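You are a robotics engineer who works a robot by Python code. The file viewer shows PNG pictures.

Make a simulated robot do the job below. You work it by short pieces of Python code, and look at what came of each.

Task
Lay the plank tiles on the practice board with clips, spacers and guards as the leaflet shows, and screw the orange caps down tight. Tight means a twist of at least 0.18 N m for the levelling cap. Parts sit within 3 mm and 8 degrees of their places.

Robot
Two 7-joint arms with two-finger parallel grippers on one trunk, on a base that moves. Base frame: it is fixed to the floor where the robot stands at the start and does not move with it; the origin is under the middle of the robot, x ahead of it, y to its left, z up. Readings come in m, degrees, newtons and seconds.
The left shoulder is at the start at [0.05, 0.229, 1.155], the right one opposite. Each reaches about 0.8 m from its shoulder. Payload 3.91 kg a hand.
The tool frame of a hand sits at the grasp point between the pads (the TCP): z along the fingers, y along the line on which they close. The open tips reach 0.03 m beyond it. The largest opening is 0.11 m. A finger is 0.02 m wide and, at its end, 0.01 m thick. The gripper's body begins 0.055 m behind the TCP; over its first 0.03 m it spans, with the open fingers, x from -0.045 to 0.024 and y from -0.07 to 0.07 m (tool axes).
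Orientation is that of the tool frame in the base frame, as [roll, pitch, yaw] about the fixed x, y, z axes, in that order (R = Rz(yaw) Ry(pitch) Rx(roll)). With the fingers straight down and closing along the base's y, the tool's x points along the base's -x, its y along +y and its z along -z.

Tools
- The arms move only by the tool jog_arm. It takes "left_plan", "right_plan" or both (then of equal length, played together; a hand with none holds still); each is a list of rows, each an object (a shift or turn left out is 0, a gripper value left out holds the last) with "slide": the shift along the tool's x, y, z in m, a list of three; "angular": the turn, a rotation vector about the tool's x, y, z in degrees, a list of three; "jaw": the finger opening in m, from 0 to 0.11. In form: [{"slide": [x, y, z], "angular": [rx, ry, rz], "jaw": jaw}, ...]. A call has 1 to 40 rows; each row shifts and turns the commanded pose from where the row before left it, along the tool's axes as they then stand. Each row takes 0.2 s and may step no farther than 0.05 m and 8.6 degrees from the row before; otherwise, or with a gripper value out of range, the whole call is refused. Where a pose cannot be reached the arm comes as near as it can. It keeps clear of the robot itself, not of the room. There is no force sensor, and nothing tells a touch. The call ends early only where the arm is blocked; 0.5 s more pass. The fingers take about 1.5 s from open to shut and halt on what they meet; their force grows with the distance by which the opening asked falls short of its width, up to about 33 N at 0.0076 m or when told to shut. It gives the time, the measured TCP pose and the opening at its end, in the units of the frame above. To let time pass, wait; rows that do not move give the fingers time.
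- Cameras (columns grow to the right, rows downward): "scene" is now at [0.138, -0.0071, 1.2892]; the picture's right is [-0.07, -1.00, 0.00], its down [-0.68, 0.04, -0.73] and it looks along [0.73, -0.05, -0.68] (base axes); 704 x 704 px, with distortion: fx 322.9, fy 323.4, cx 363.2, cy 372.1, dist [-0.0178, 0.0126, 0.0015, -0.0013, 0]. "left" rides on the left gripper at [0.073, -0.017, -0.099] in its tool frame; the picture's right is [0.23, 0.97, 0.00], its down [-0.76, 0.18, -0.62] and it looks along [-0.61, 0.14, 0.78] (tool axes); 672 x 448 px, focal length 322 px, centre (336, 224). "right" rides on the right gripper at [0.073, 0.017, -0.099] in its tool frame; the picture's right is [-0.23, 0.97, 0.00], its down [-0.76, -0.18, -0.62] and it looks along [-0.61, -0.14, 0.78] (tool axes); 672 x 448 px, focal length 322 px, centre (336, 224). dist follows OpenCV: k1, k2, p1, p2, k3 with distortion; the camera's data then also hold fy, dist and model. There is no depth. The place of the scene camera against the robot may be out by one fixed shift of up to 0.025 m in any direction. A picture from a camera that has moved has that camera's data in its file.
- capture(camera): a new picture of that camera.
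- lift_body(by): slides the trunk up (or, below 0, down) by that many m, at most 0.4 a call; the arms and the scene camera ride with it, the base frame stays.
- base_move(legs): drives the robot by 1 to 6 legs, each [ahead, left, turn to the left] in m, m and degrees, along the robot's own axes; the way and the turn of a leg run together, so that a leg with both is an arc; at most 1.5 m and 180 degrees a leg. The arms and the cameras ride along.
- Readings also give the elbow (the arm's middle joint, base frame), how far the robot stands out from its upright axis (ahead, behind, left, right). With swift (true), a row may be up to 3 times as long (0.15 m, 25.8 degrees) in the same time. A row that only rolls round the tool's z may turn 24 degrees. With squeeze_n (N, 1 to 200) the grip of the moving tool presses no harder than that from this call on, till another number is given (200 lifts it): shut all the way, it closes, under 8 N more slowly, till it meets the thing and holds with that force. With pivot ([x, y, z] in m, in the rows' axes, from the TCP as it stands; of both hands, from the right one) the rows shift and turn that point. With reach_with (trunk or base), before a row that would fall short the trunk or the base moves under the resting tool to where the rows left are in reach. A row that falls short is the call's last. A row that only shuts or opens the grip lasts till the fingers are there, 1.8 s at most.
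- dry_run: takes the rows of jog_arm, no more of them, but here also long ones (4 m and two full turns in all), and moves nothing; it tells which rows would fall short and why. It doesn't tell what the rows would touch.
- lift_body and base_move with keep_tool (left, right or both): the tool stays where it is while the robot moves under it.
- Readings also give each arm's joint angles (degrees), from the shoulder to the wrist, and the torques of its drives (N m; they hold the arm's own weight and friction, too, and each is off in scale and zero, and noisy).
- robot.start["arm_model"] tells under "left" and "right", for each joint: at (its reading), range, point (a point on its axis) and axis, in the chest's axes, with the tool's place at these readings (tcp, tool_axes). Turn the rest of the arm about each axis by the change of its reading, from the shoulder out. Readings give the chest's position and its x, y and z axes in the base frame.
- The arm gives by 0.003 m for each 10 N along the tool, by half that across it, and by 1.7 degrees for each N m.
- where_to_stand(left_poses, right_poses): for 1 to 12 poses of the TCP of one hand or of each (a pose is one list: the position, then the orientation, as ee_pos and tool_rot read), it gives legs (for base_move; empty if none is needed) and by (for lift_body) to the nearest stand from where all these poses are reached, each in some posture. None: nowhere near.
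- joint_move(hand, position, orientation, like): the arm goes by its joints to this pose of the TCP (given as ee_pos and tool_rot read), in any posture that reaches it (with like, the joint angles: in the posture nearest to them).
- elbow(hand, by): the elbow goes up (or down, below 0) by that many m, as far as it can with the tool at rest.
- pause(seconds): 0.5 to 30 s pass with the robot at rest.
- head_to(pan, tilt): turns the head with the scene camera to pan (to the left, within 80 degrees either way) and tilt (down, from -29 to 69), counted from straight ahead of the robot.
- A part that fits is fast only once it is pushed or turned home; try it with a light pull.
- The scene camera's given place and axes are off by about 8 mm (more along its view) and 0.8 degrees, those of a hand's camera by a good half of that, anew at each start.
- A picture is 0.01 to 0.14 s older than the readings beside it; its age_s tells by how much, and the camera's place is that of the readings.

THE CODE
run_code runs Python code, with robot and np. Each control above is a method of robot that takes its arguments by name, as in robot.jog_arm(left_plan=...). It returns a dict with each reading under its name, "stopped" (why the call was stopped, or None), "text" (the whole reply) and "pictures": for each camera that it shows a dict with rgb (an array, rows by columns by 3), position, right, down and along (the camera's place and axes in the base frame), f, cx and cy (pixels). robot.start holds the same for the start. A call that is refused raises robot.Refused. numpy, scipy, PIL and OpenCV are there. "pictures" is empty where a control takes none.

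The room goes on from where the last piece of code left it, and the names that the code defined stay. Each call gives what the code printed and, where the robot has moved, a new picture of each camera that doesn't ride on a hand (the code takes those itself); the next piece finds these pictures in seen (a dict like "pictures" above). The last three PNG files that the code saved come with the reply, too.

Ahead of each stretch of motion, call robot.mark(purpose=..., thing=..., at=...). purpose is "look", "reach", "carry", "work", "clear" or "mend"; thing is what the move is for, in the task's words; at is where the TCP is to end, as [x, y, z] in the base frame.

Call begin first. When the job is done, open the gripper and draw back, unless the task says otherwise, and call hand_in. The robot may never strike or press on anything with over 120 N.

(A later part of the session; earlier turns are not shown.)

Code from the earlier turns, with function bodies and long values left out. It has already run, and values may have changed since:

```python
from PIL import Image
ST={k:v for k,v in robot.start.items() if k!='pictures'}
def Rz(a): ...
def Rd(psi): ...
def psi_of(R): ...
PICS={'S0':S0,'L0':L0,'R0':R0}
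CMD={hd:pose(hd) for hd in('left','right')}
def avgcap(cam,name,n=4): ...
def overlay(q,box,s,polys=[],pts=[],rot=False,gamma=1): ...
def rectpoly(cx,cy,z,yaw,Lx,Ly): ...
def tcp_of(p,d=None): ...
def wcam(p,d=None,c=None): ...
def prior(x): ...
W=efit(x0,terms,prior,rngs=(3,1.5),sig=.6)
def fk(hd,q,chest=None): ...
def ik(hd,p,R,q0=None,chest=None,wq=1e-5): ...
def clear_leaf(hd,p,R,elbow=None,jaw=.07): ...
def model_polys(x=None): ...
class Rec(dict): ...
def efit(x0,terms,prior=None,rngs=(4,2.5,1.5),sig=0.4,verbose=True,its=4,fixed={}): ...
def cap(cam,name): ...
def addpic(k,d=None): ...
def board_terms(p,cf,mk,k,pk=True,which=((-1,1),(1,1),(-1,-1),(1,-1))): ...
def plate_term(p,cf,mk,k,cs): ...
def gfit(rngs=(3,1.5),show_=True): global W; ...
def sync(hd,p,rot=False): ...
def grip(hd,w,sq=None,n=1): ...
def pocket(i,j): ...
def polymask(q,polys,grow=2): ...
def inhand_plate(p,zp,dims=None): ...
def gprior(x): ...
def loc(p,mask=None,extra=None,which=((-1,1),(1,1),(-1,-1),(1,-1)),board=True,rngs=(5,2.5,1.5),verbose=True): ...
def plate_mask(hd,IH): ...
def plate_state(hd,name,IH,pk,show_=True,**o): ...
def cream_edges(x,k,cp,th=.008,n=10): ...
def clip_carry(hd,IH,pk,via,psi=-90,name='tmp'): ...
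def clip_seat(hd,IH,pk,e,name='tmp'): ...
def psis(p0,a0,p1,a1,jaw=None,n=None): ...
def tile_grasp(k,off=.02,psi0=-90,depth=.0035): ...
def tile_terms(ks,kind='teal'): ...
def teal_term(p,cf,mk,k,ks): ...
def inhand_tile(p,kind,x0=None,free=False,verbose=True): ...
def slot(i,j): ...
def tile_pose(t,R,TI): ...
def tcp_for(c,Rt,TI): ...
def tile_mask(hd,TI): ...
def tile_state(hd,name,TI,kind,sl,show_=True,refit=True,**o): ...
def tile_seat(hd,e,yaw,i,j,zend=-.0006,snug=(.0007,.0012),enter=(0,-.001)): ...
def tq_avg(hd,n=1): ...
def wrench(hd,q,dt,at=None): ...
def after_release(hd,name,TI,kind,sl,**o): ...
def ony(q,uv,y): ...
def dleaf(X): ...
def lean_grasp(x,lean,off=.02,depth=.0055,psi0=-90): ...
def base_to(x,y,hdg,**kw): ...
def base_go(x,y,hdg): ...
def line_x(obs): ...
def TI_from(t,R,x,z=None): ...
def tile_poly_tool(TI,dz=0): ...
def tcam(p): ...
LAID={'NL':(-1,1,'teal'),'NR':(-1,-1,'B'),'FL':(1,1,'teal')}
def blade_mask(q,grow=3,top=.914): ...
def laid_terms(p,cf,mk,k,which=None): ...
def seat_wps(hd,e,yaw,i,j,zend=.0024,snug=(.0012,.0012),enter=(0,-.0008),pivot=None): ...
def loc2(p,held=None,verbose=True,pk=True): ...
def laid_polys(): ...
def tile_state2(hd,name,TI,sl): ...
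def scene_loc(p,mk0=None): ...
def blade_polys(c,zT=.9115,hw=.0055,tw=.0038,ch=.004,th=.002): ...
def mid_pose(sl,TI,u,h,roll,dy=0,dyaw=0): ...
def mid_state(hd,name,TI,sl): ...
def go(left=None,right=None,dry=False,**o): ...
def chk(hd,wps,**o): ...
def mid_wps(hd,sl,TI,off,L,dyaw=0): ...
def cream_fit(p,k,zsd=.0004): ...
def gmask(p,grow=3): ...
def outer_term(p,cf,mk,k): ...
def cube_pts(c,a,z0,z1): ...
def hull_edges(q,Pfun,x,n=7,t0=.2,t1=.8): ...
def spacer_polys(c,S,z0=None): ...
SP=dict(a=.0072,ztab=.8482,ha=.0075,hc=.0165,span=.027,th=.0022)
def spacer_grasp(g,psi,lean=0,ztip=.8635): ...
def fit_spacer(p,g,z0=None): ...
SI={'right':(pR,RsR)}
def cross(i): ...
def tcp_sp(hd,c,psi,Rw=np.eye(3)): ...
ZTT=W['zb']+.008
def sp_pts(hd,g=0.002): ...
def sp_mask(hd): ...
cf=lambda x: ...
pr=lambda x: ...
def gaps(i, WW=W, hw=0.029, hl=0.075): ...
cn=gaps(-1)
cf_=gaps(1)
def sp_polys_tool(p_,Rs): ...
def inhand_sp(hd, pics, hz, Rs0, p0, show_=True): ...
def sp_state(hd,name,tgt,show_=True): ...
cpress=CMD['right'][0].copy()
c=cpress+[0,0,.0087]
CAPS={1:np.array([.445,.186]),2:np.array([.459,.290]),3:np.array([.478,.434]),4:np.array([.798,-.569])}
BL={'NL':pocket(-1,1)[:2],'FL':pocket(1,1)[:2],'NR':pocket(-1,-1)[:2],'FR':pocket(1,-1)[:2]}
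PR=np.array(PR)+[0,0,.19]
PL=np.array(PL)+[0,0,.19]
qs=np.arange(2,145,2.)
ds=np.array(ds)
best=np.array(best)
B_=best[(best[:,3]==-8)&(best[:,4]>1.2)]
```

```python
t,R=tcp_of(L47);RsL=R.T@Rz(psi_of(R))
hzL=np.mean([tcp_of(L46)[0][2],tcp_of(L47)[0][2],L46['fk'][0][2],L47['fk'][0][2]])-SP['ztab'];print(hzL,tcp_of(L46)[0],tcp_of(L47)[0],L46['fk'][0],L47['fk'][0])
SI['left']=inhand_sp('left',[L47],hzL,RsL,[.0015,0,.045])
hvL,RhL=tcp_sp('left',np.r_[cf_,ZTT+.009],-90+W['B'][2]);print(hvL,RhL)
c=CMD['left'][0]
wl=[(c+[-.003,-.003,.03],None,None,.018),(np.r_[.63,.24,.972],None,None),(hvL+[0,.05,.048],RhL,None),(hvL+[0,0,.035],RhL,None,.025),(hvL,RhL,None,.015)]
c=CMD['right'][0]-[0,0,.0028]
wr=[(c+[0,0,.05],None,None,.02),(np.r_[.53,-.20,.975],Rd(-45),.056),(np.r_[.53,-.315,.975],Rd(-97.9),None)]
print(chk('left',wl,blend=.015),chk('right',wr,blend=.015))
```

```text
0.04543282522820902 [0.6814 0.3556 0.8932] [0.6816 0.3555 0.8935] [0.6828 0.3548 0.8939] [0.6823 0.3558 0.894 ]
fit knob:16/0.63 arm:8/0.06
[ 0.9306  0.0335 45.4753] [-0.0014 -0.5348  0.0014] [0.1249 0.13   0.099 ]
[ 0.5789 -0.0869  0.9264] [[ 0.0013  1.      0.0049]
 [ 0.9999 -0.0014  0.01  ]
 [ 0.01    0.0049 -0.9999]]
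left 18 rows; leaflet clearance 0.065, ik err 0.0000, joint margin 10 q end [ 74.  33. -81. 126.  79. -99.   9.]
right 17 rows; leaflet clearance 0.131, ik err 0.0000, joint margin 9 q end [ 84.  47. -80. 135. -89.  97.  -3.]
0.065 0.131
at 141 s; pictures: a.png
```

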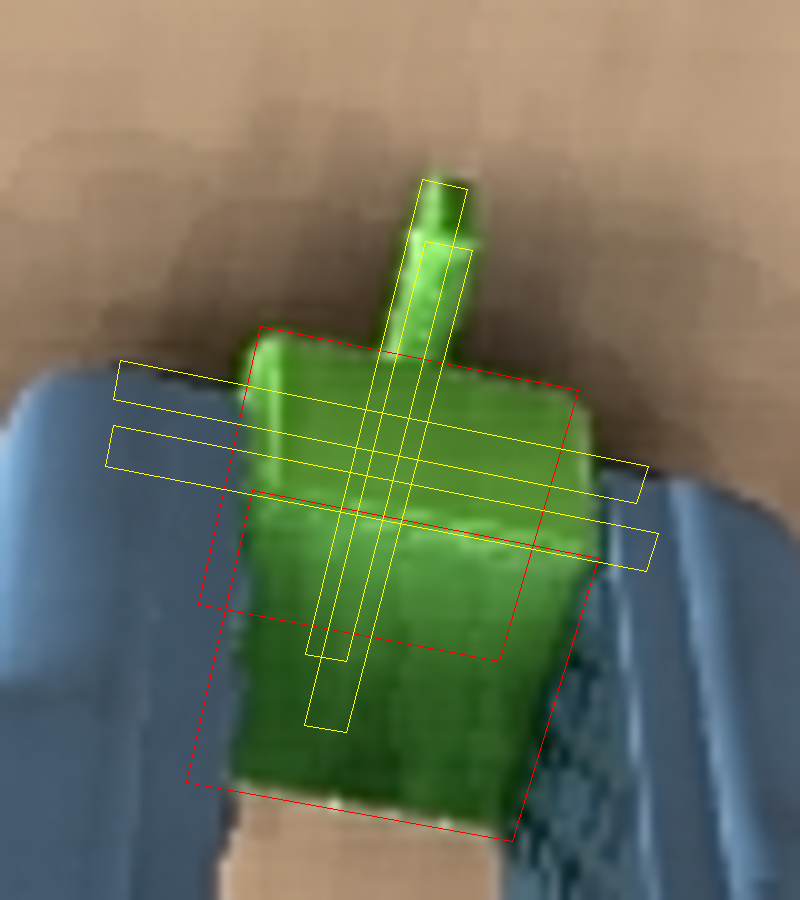

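```python
SI['left']=(SI['left'][0]+[.0001,0,0],RsL)
hvL,RhL=tcp_sp('left',np.r_[cf_,ZTT+.008],-90+W['B'][2])
c=CMD['right'][0]-[0,0,.0028]
robot.mark(purpose='work',thing='green spacer',at=[float(v) for v in c])
go(right=[(c,None,None)],quiet=True)
robot.mark(purpose='clear',thing='green spacer',at=[float(v) for v in c])
grip('right',.028)
cl=CMD['left'][0]
wl=[(cl+[-.003,-.003,.03],None,None,.018),(np.r_[.63,.24,.972],None,None),(hvL+[0,.05,.048],RhL,None),(hvL+[0,0,.035],RhL,None,.025),(hvL,RhL,None,.015)]
robot.mark(purpose='carry',thing='green spacer',at=[float(v) for v in hvL])
go(left=wl,right=wr,blend=.015)
e,yaw=sp_state('left','L48',cf_)
Image.fromarray(L48['rgb']).resize((1344,896),Image.BICUBIC).save('b.png')
```

```text
right jaw 0.0276 t 142.1
left p [ 0.5794 -0.0877  0.925 ] psi -90.1 tiltvec [0.007 0.005] err mm [ 0.5 -1.2 -0.4] rot err [ 0.3 -0.1 -0. ] jaw 0.0148 
   q [77.3, 33.3, -84.0, 125.7, 80.4, -95.6, 9.1] tq [9.35, 0.97, 5.36, 1.92, -0.21, 0.2, -0.07] elbow [0.6064, 0.2088, 1.0912]
right p [ 0.5305 -0.3152  0.9745] psi -97.9 tiltvec [-0.003  0.002] err mm [ 0.5 -0.2 -0.5] rot err [0.1 0.2 0. ] jaw 0.0558 
   q [85.7, 47.7, -81.6, 134.5, -88.2, 95.5, -3.2] tq [14.14, -0.28, 5.51, -0.42, -0.05, 0.04, -0.04] elbow [0.4521, -0.6031, 1.1348]
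t 146.1 chest [0.2442, -0.1258, 1.1473]
fit out:29/0.18 NL:20/0.42 NR:18/1.19 FL:23/0.71 FR:8/1.48 MR:12/0.27 ML:21/1.91
d [ 0.5285  1.0626 -0.495  -0.7481  0.8952  1.4721] sd [0.0711 0.0832 0.07  ]
L48 spacer underside - (gap centre, tile top) mm [ 1.02 -0.21  7.33] yaw -0.01 axis [-0.001  -0.0035] true-cmd [ 0.97 -0.37 -0.68] tq [9.35, 0.97, 5.36, 1.92, -0.21, 0.2, -0.07]
at 146 s; pictures: scene, a.png, b.png
```

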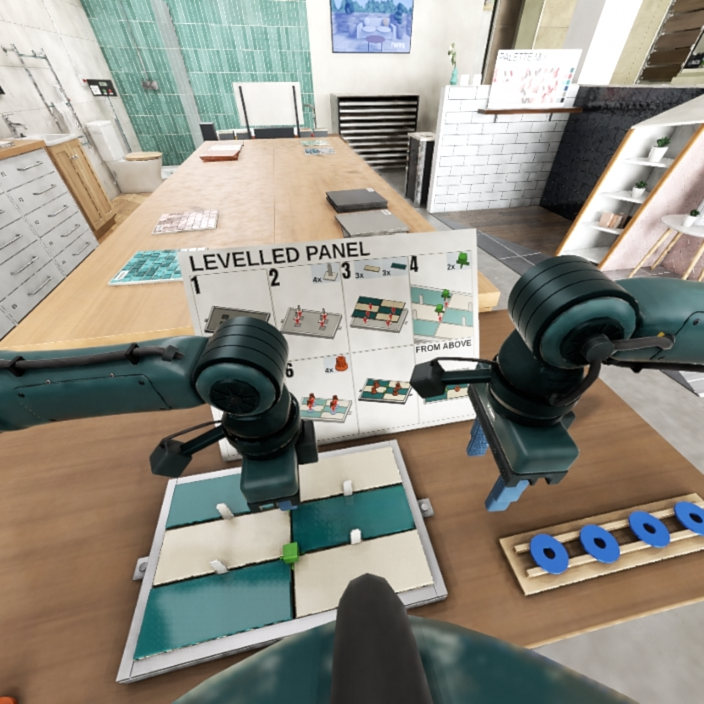

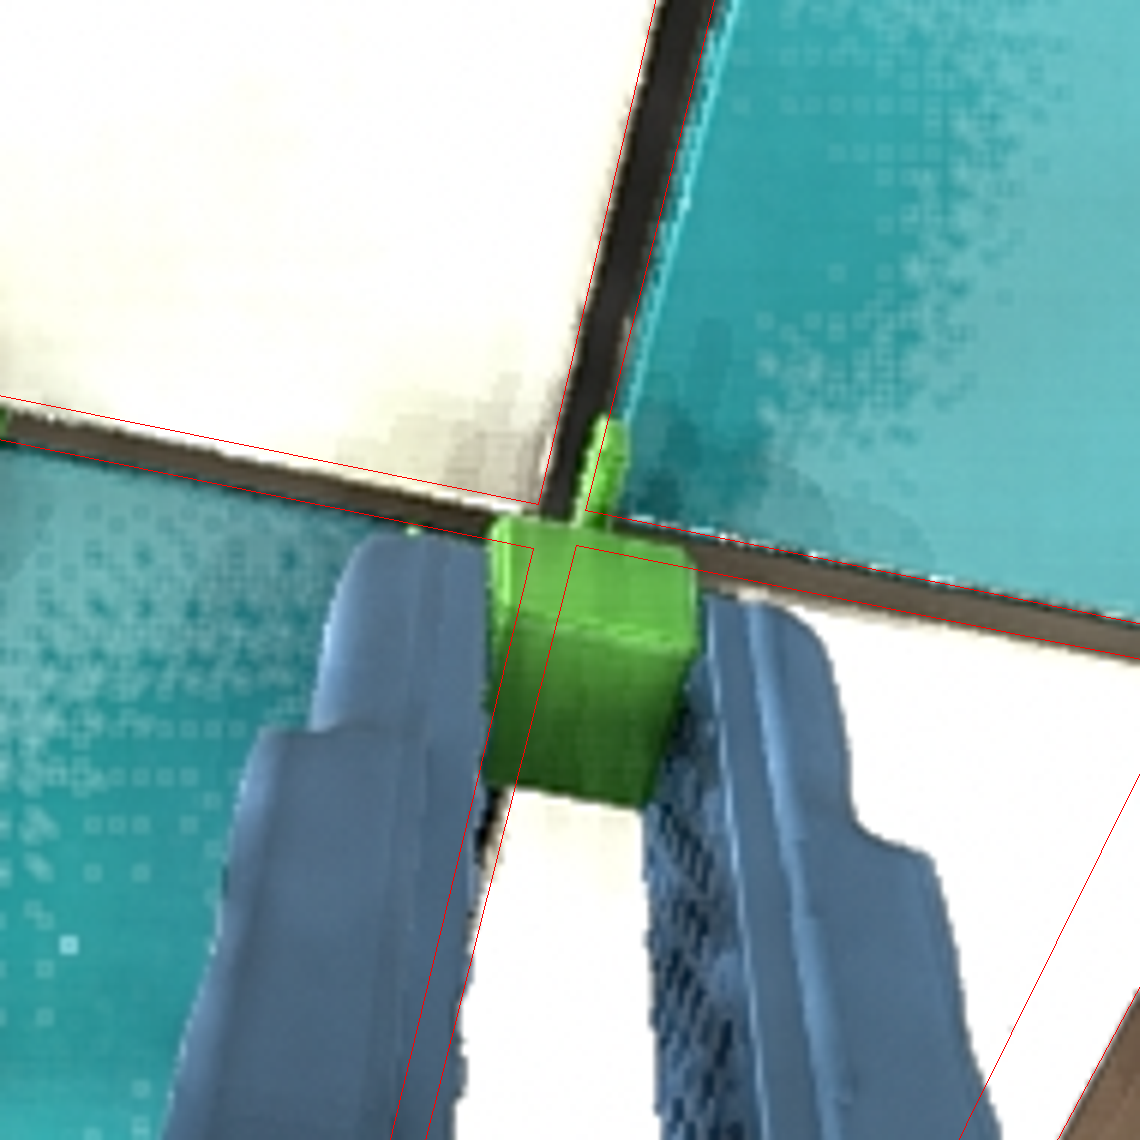

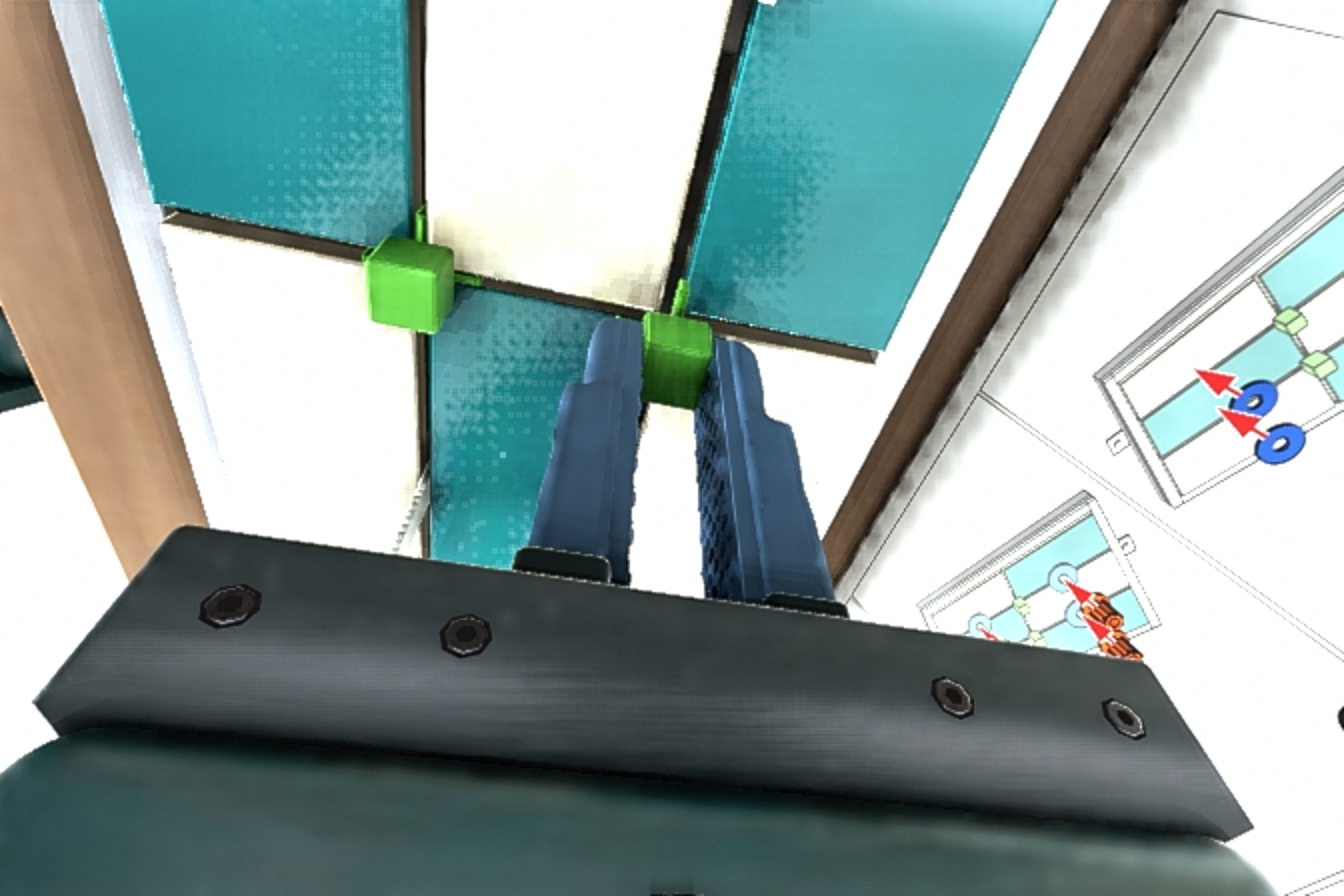

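```python
def near_sp_mask(q,which=(-1,)):
    return polymask(q,[np.r_[cube_pts([*cc,0],.009,ZTT,ZTT+.017),rectpoly(*cc,ZTT,0,.03,.004),rectpoly(*cc,ZTT,0,.004,.03)] for cc in [{-1:cn,1:cf_}[i] for i in which]],2)
p=L48;q=wcam(p);mk=gmask(p)|blade_mask(q,4)|sp_mask('left')|near_sp_mask(q)
cf=lambda x:wcam(L48,x['d']);cf2=lambda x:wcam(R42,x['d2']);mk2=gmask(R42)|blade_mask(wcam(R42),4)|sp_mask('right')
names=list(LAID)
x0={'d':p['dd'].copy(),'d2':R42['dd'].copy(),**{'s'+n:W['s'+n].copy() for n in names}}
pr=lambda x:np.r_[x['d']/np.array([.001]*3+[.0015]*3),x['d2']/np.array([.001]*3+[.0015]*3),np.concatenate([(x['s'+n]-W['s'+n])/(np.array([.0003,.0003,.15]) if n[0]!='M' else np.array([.0005,.001,.3])) for n in names])]
x=efit(x0,[outer_term(p,cf,mk,'')]+laid_terms(p,cf,mk,'')+[outer_term(R42,cf2,mk2,'')]+laid_terms(R42,cf2,mk2,''),pr,rngs=(3,2,1.5),fixed=W)
for n in names: print(n,(x['s'+n]-W['s'+n])*[1e3,1e3,1],efit.sd['s'+n]*[1e3,1e3,1])
q=wcam(p,x['d'])
overlay(q,(160,40,480,290),5,[rectpoly(*x['s'+n][:2],ZTT,x['s'+n][2],*W['tdim']) for n in LAID]).save('a.png')
gaps(-1,x);c2=gaps(1,x);t,R=tcp_of(p,x['d']);print((c2-cross(1))*1e3,(t+R@SI['left'][0]-np.r_[c2,ZTT])*1e3)
```

```text
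fit out:29/0.16 NL:18/0.28 NR:13/0.77 FL:23/0.20 FR:8/0.09 MR:11/0.23 ML:16/0.46 out:51/0.18 NL:25/0.30 NR:21/0.40 FL:20/0.13 FR:8/0.14 MR:34/0.22 ML:21/0.68
NL [ 0.0159 -0.0204 -0.0438] [0.0835 0.1036 0.0597]
NR [0.0666 0.1634 0.0489] [0.0787 0.1078 0.0813]
FL [0.3369 0.3599 0.0699] [0.0863 0.0772 0.0783]
FR [-0.1225 -0.5303 -0.0028] [0.1164 0.1186 0.0987]
MR [-0.0523 -0.0181  0.0029] [0.0709 0.0856 0.0772]
ML [ 0.0529 -0.9522 -0.1436] [0.0892 0.1186 0.076 ]
x gap left -2.33..0.59 right -2.25..1.12 | y gap near -1.99..2.39 far -2.04..0.53
x gap left -2.10..2.17 right -1.58..1.64 | y gap near -2.19..0.56 far -1.51..2.26
[ 0.0328 -0.4746] [1.2025 0.633  7.4517]
at 146 s; pictures: a.png
```

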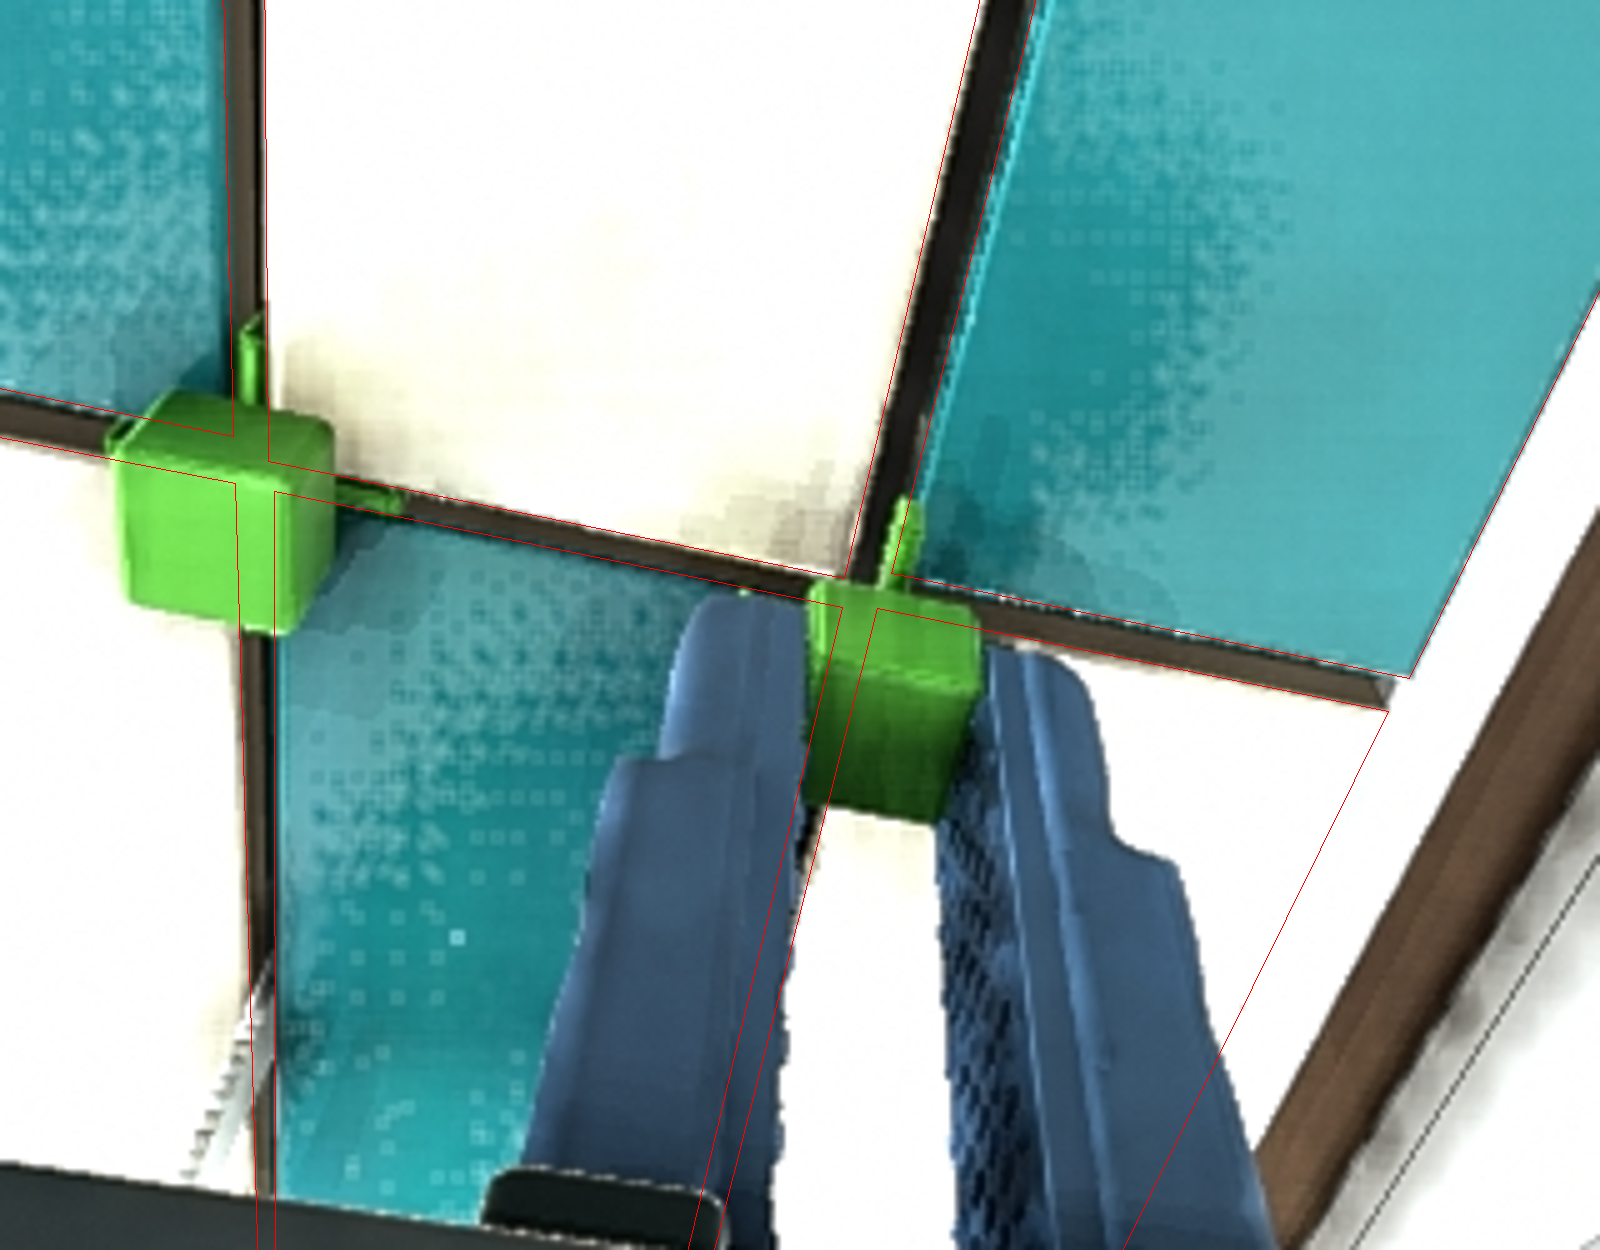

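```python
L48['dd']=x['d'];R42['dd']=x['d2']
for n in names: W['s'+n]=x['s'+n]
cf_=c2+[0,.00005]
def sp_state(hd,name,tgt,show_=True):
    p=avgcap(hd,name,2);t,R=loc2(p,sp_mask(hd)|near_sp_mask(wcam(p,np.zeros(6))),pk=False);e=t+R@SI[hd][0]-np.r_[tgt,ZTT];Rs=R@SI[hd][1]
    yaw=(np.degrees(np.arctan2(Rs[1,0],Rs[0,0]))+45)%90-45
    print(name,'spacer underside - (gap centre, tile top) mm',(e*1e3).round(2),'yaw %.2f'%yaw,'axis',Rs[:2,2].round(4),'true-cmd',((t-CMD[hd][0])*1e3).round(2),'tq',ST[hd+'_joint torques'])
    if show_: overlay(wcam(p),(170,70,430,260),6,laid_polys()).save('a.png')
    return e,yaw
e=t+R@SI['left'][0]-np.r_[cf_,ZTT]
c=CMD['left'][0]-e+[0,0,.0013]
robot.mark(purpose='carry',thing='green spacer',at=[float(v) for v in c])
go(left=[(c,None,None,.004)])
e,yaw=sp_state('left','L49',cf_)
```

```text
left p [ 0.5788 -0.0888  0.9178] psi -90.1 tiltvec [0.007 0.005] err mm [ 1.1 -1.7 -1.4] rot err [ 0.3 -0.1 -0. ] jaw 0.0148 
   q [77.1, 33.4, -85.5, 125.7, 79.4, -94.4, 9.2] tq [9.32, 0.38, 5.33, 2.02, -0.22, 0.12, -0.09] elbow [0.6038, 0.2079, 1.0913]
t 147.0 chest [0.2442, -0.1269, 1.1494]
fit out:29/0.16 NL:18/0.32 NR:13/0.96 FL:22/0.15 FR:7/0.09 MR:10/0.23 ML:15/0.46
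d [0.7283 1.3261 0.3234 0.4803 0.7841 0.6374] sd [0.0637 0.0706 0.0618]
L49 spacer underside - (gap centre, tile top) mm [0.33 0.57 0.75] yaw 0.01 axis [-0.0011 -0.0033] true-cmd [ 1.41  0.27 -1.11] tq [9.32, 0.38, 5.33, 2.02, -0.22, 0.12, -0.09]
at 147 s; pictures: scene, a.png
```

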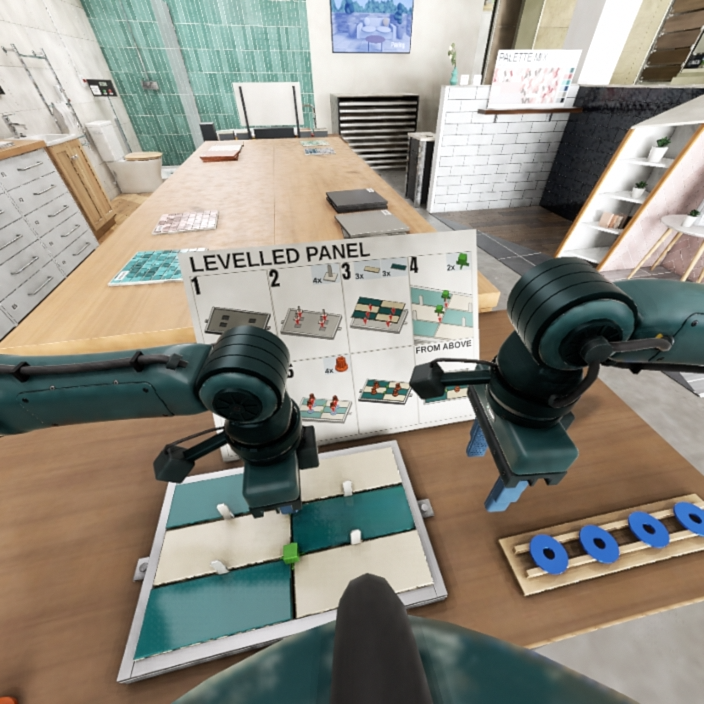

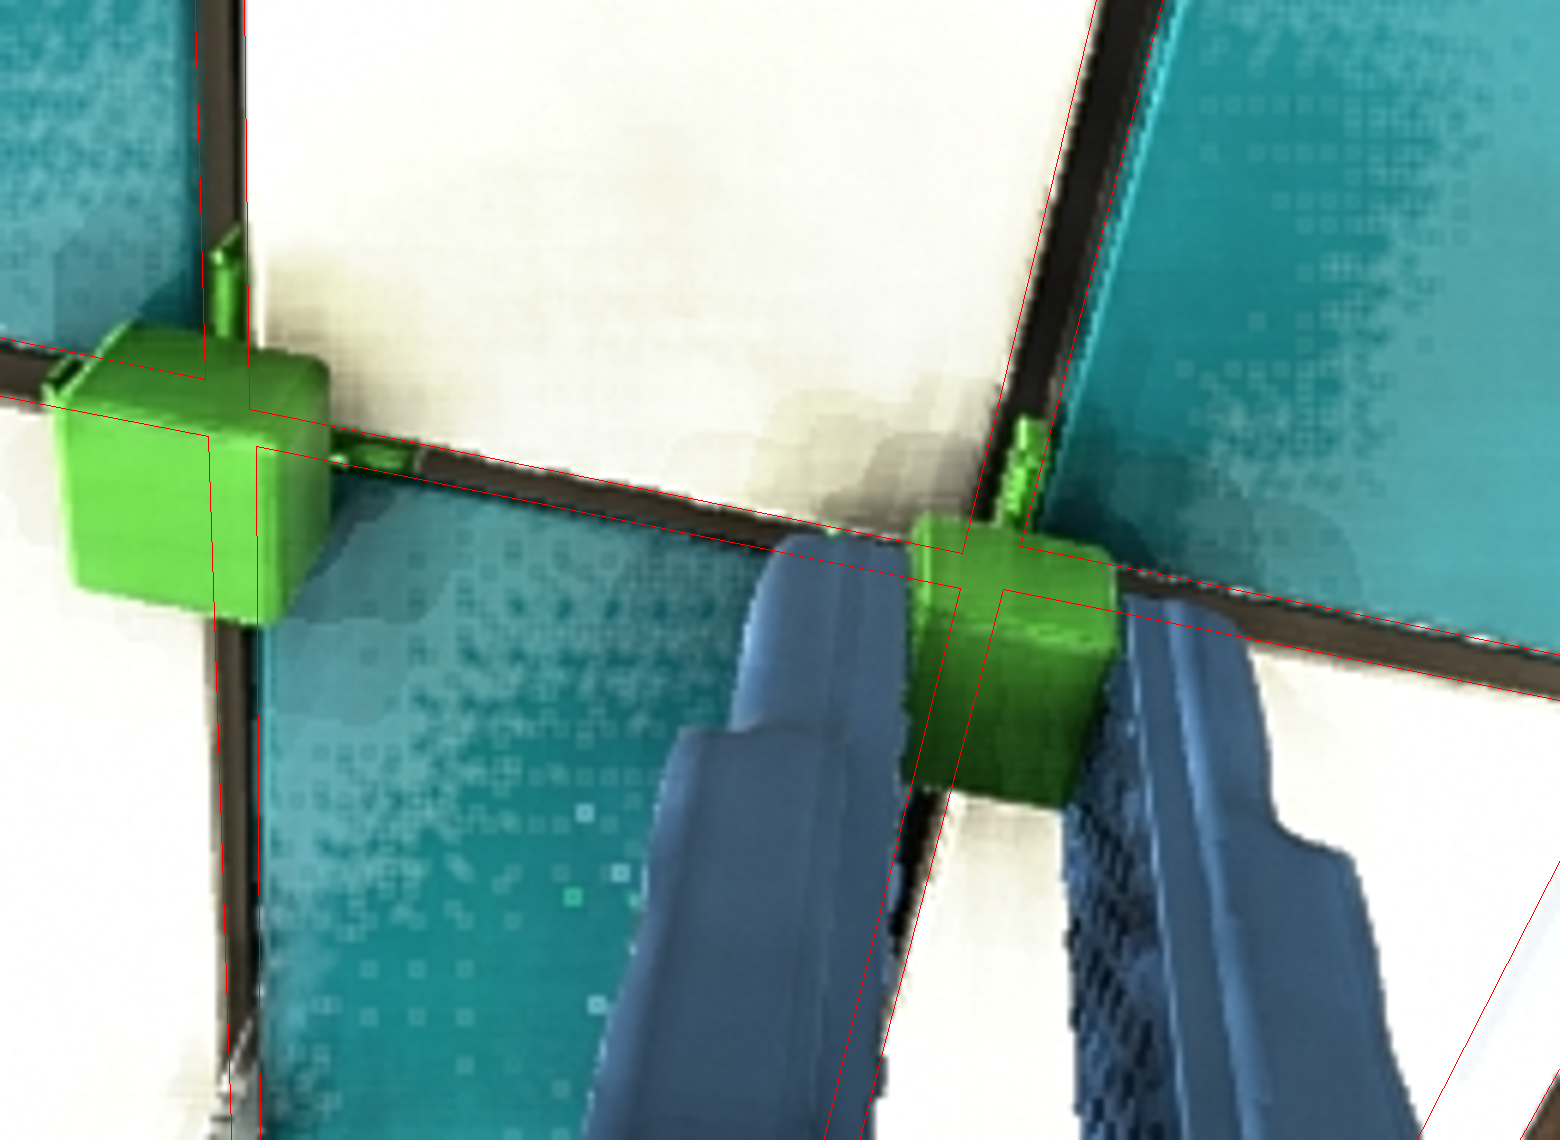

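```python
c0=CMD['left'][0]+[-.0003,-.0006,-.0002];c=c0+[0,0,-.0043]
robot.mark(purpose='carry',thing='green spacer',at=[float(v) for v in c])
go(left=[(c0,None,None,.001),(c,None,None,.002)],blend=0,ease=False)
e,yaw=sp_state('left','L50',cf_)
print(wrench('left',L50['q'],np.array(L50['tq'])-L49['tq']))
```

```text
left p [ 0.5783 -0.0881  0.9144] psi -90.1 tiltvec [0.007 0.005] err mm [ 0.9 -0.4 -0.3] rot err [ 0.3 -0.1 -0. ] jaw 0.0148 
   q [76.7, 33.3, -85.9, 125.6, 78.7, -94.2, 9.3] tq [9.69, 1.04, 5.63, 1.84, -0.2, 0.18, -0.14] elbow [0.604, 0.2072, 1.0879]
t 147.8 chest [0.2441, -0.1269, 1.1494]
fit out:28/0.22 NL:18/0.34 NR:12/0.88 FL:21/0.22 FR:11/0.26 MR:10/0.40 ML:15/0.49
d [ 0.4118  0.9207 -0.6838 -0.7603  1.6971  1.4223] sd [0.0573 0.0669 0.059 ]
L50 spacer underside - (gap centre, tile top) mm [-0.32 -0.14 -3.22] yaw -0.01 axis [-0.0006 -0.0038] true-cmd [ 1.08  0.14 -0.57] tq [9.69, 1.04, 5.63, 1.84, -0.2, 0.18, -0.14]
(array([-1.2 , -1.96, -0.85,  0.49, -0.29,  0.05]), array([0.96, 1.89, 0.95, 0.42, 0.22, 0.04]))
at 148 s; pictures: scene, a.png
```

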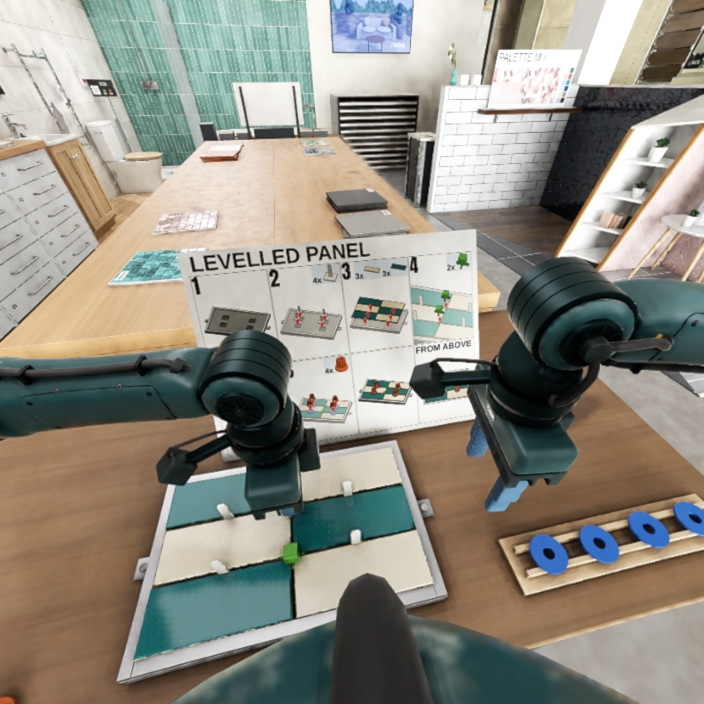

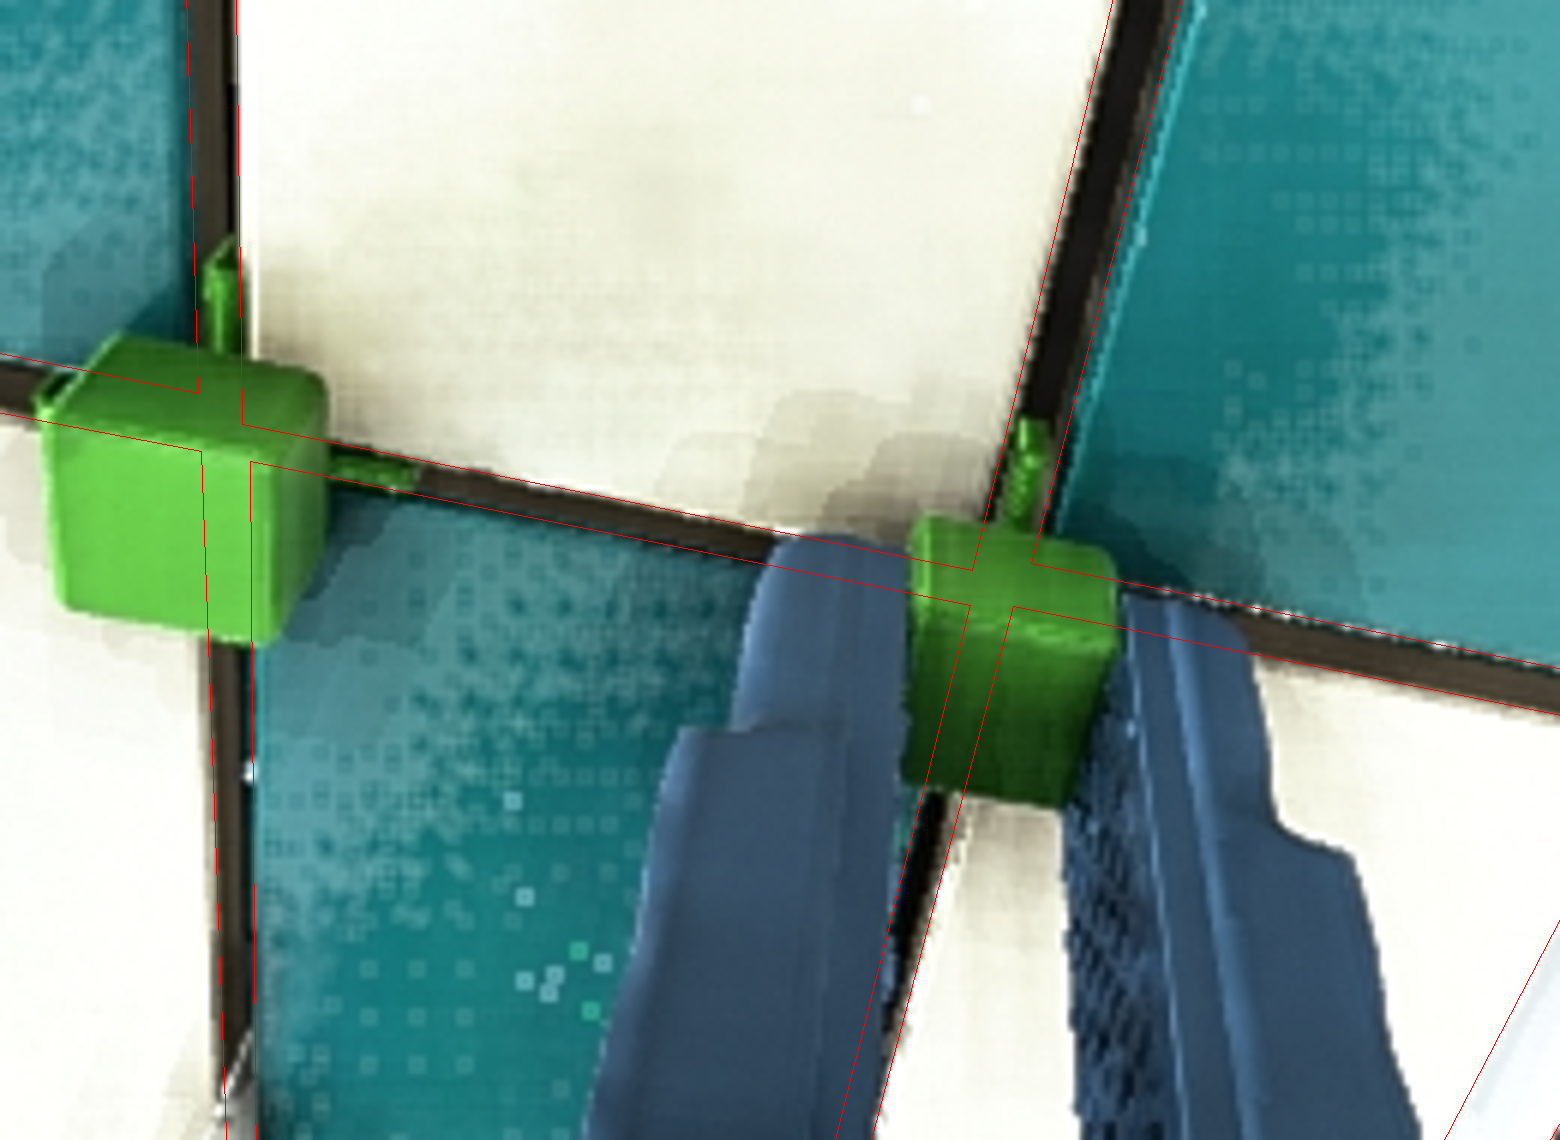

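```python
c=CMD['left'][0]+[0,0,-.0062]
robot.mark(purpose='work',thing='green spacer',at=[float(v) for v in c])
go(left=[(c,None,None,.0025)],blend=0,ease=False)
e,yaw=sp_state('left','L51',cf_)
print(wrench('left',L51['q'],np.array(L51['tq'])-L50['tq']))
```

```text
left p [ 0.5781 -0.0885  0.9123] psi -90.1 tiltvec [0.009 0.003] err mm [ 0.7 -0.8  3.8] rot err [ 0.2 -0.2 -0. ] jaw 0.0148 
   q [76.3, 33.3, -86.2, 125.5, 78.1, -93.9, 9.1] tq [7.25, 0.88, 3.84, 1.03, -0.36, 0.38, -0.17] elbow [0.605, 0.2107, 1.0869]
t 148.6 chest [0.2437, -0.1268, 1.1496]
fit out:27/0.20 NL:17/0.40 NR:12/0.91 FL:22/0.16 FR:10/0.30 MR:10/0.44 ML:16/0.72
d [ 0.1578  1.6352  0.3103 -0.5262  1.8133  1.2084] sd [0.0569 0.0649 0.0582]
L51 spacer underside - (gap centre, tile top) mm [-0.25 -0.13 -6.11] yaw -0.00 axis [-0.0028 -0.0028] true-cmd [1.05 0.2  2.73] tq [7.25, 0.88, 3.84, 1.03, -0.36, 0.38, -0.17]
(array([-1.09,  2.06,  8.25, -0.23, -0.1 ,  0.03]), array([0.96, 1.89, 0.94, 0.42, 0.22, 0.04]))
at 149 s; pictures: scene, a.png
```

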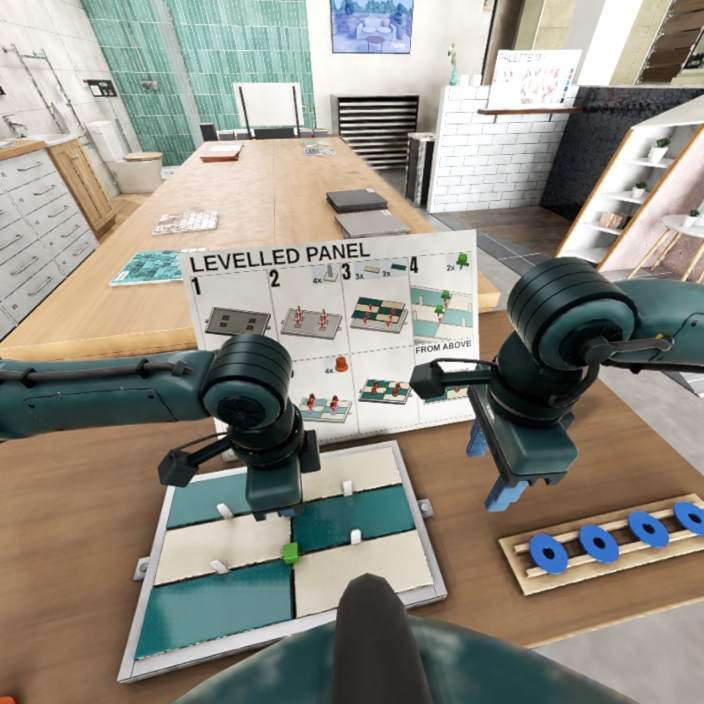

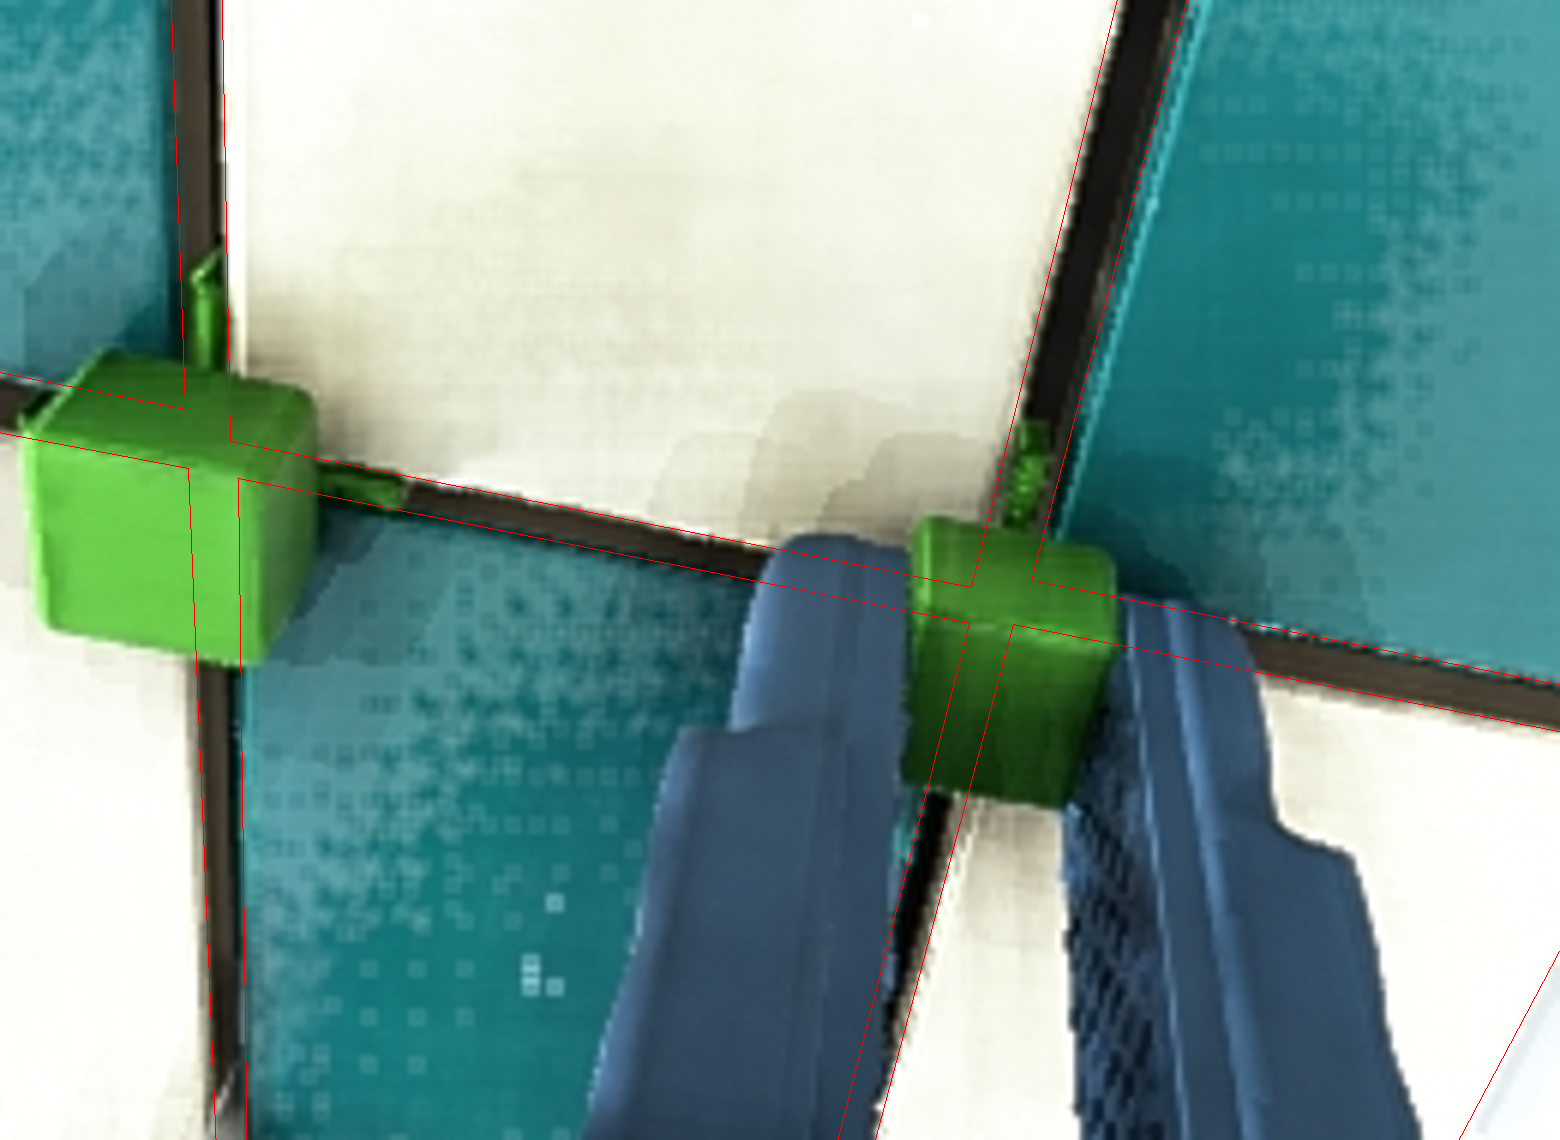

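```python
c=CMD['left'][0]+[0,0,.0024]
robot.mark(purpose='clear',thing='green spacer',at=[.585,.25,.985])
go(left=[(c,None,None)],quiet=True)
grip('left',.028)
wl=[(c+[0,0,.052],None,None,.02),(np.r_[.585,.05,.985],Rd(-55),.05),(np.r_[.585,.25,.985],Rd(-8),None)]
assert chk('left',wl,blend=.015)>.012
go(left=wl,blend=.015)
cap('left','L52');cap('right','R46');cap('scene','S21')
robot.mark(purpose='reach',thing='blue guard',at=[.474,-.385,.975])
base_go(.165,-.24,0)
cap('left','L53');cap('right','R47')
o=Image.new('RGB',(1344,448));o.paste(Image.fromarray(L53['rgb']),(0,0));o.paste(Image.fromarray(R47['rgb']),(672,0));o.save('b.png')
```

```text
left jaw 0.0276 t 149.8
left 15 rows; leaflet clearance 0.063, ik err 0.0000, joint margin 7 q end [ 80. 101. -76. 128.  94. -92.  27.]
left p [0.5856 0.2482 0.9863] psi -8.0 tiltvec [ 0.007 -0.001] err mm [ 0.6 -1.8  1.3] rot err [-0.1 -0.4  0. ] jaw 0.05 
   q [76.1, 101.6, -71.9, 127.8, 94.7, -91.5, 26.6] tq [1.59, 2.34, 5.37, 0.5, -0.21, 0.16, -0.1] elbow [0.3272, 0.4028, 1.164]
t 153.2 chest [0.2444, -0.1268, 1.1471]
None [0.1688, -0.2399, 0.1] [0.1659, -0.2401, 1.148] [[1.0, -0.001, 0.0001], [0.001, 1.0, 0.0003], [-0.0001, -0.0003, 1.0]] 155.2
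left p [0.4533 0.1792 0.9847] psi -0.3 tiltvec [0.009 0.002] err mm [0. 0. 0.] rot err [ 0.1 -0.5  0. ] jaw 0.05 
   q [76.1, 101.5, -71.9, 127.9, 94.6, -91.5, 26.6] tq [1.96, 2.25, 5.63, 0.13, -0.14, 0.09, -0.13] elbow [0.1764, 0.2976, 1.1648]
right p [ 0.4745 -0.3867  0.9741] psi -90.0 tiltvec [-0.003  0.005] err mm [0. 0. 0.] rot err [0.3 0.2 0.2] jaw 0.0558 
   q [85.7, 47.6, -81.5, 134.5, -88.1, 95.6, -3.3] tq [13.77, 0.14, 5.57, -0.39, 0.0, 0.0, 0.0] elbow [0.4375, -0.6864, 1.1332]
at 155 s; pictures: scene, b.png
```

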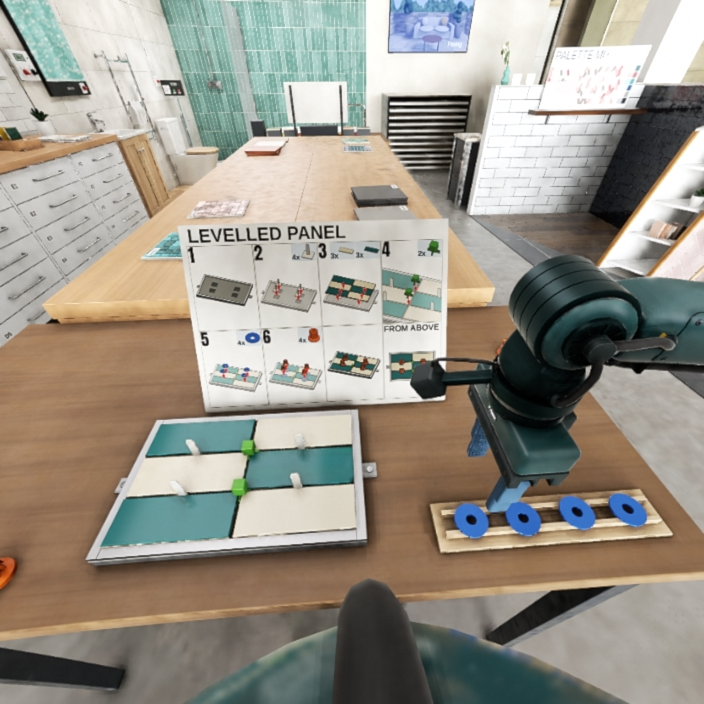

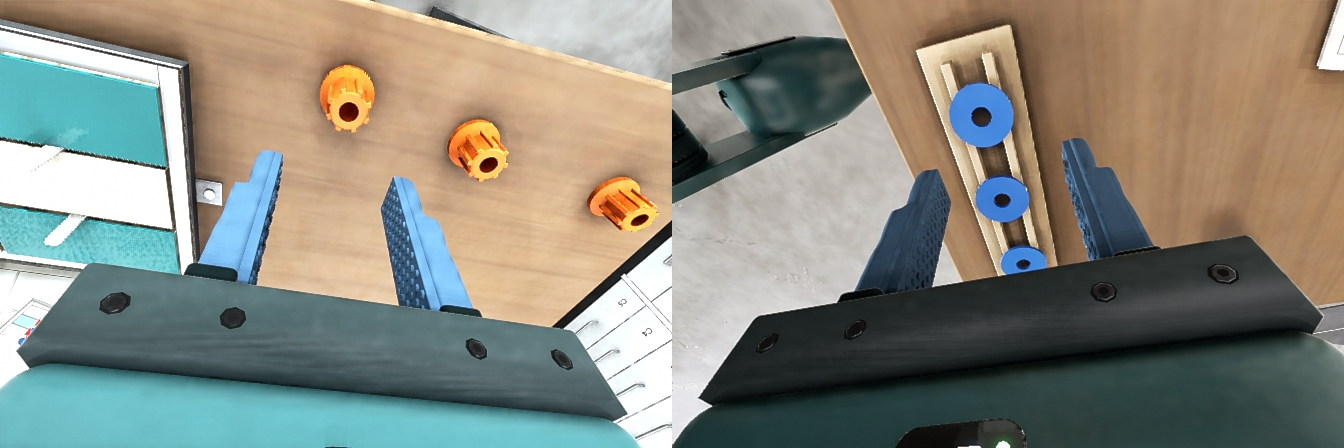

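```python
avgcap('right','R47');avgcap('left','L53');avgcap('scene','S22')
zoom_=lambda p,b,s:Image.fromarray(p['rgb']).crop(b).resize(((b[2]-b[0])*s,(b[3]-b[1])*s),Image.BICUBIC)
zoom_(R47,(230,15,400,285),5).save('a.png');zoom_(S22,(420,480,680,565),7).save('b.png')
Image.fromarray(R46['rgb']).resize((1344,896),Image.BICUBIC).save('c.png')
print([k for k in PICS if k[0] in'R'])
```

```text
['R0', 'R1', 'R2', 'R3', 'R4', 'R5', 'R6', 'R7', 'R8', 'R9', 'R10', 'R11', 'R12', 'R13', 'R14', 'R15', 'R16', 'R17', 'R18', 'R19', 'R20', 'R21', 'R22', 'R23', 'R24', 'R25', 'R26', 'R27', 'R28', 'R29', 'R30', 'R31', 'R32', 'R33', 'R34', 'R35', 'R36', 'R37', 'R38', 'R39', 'R40', 'R41', 'R42', 'R43', 'R44', 'R45', 'R46', 'R47']
at 155 s; pictures: a.png, b.png, c.png
```

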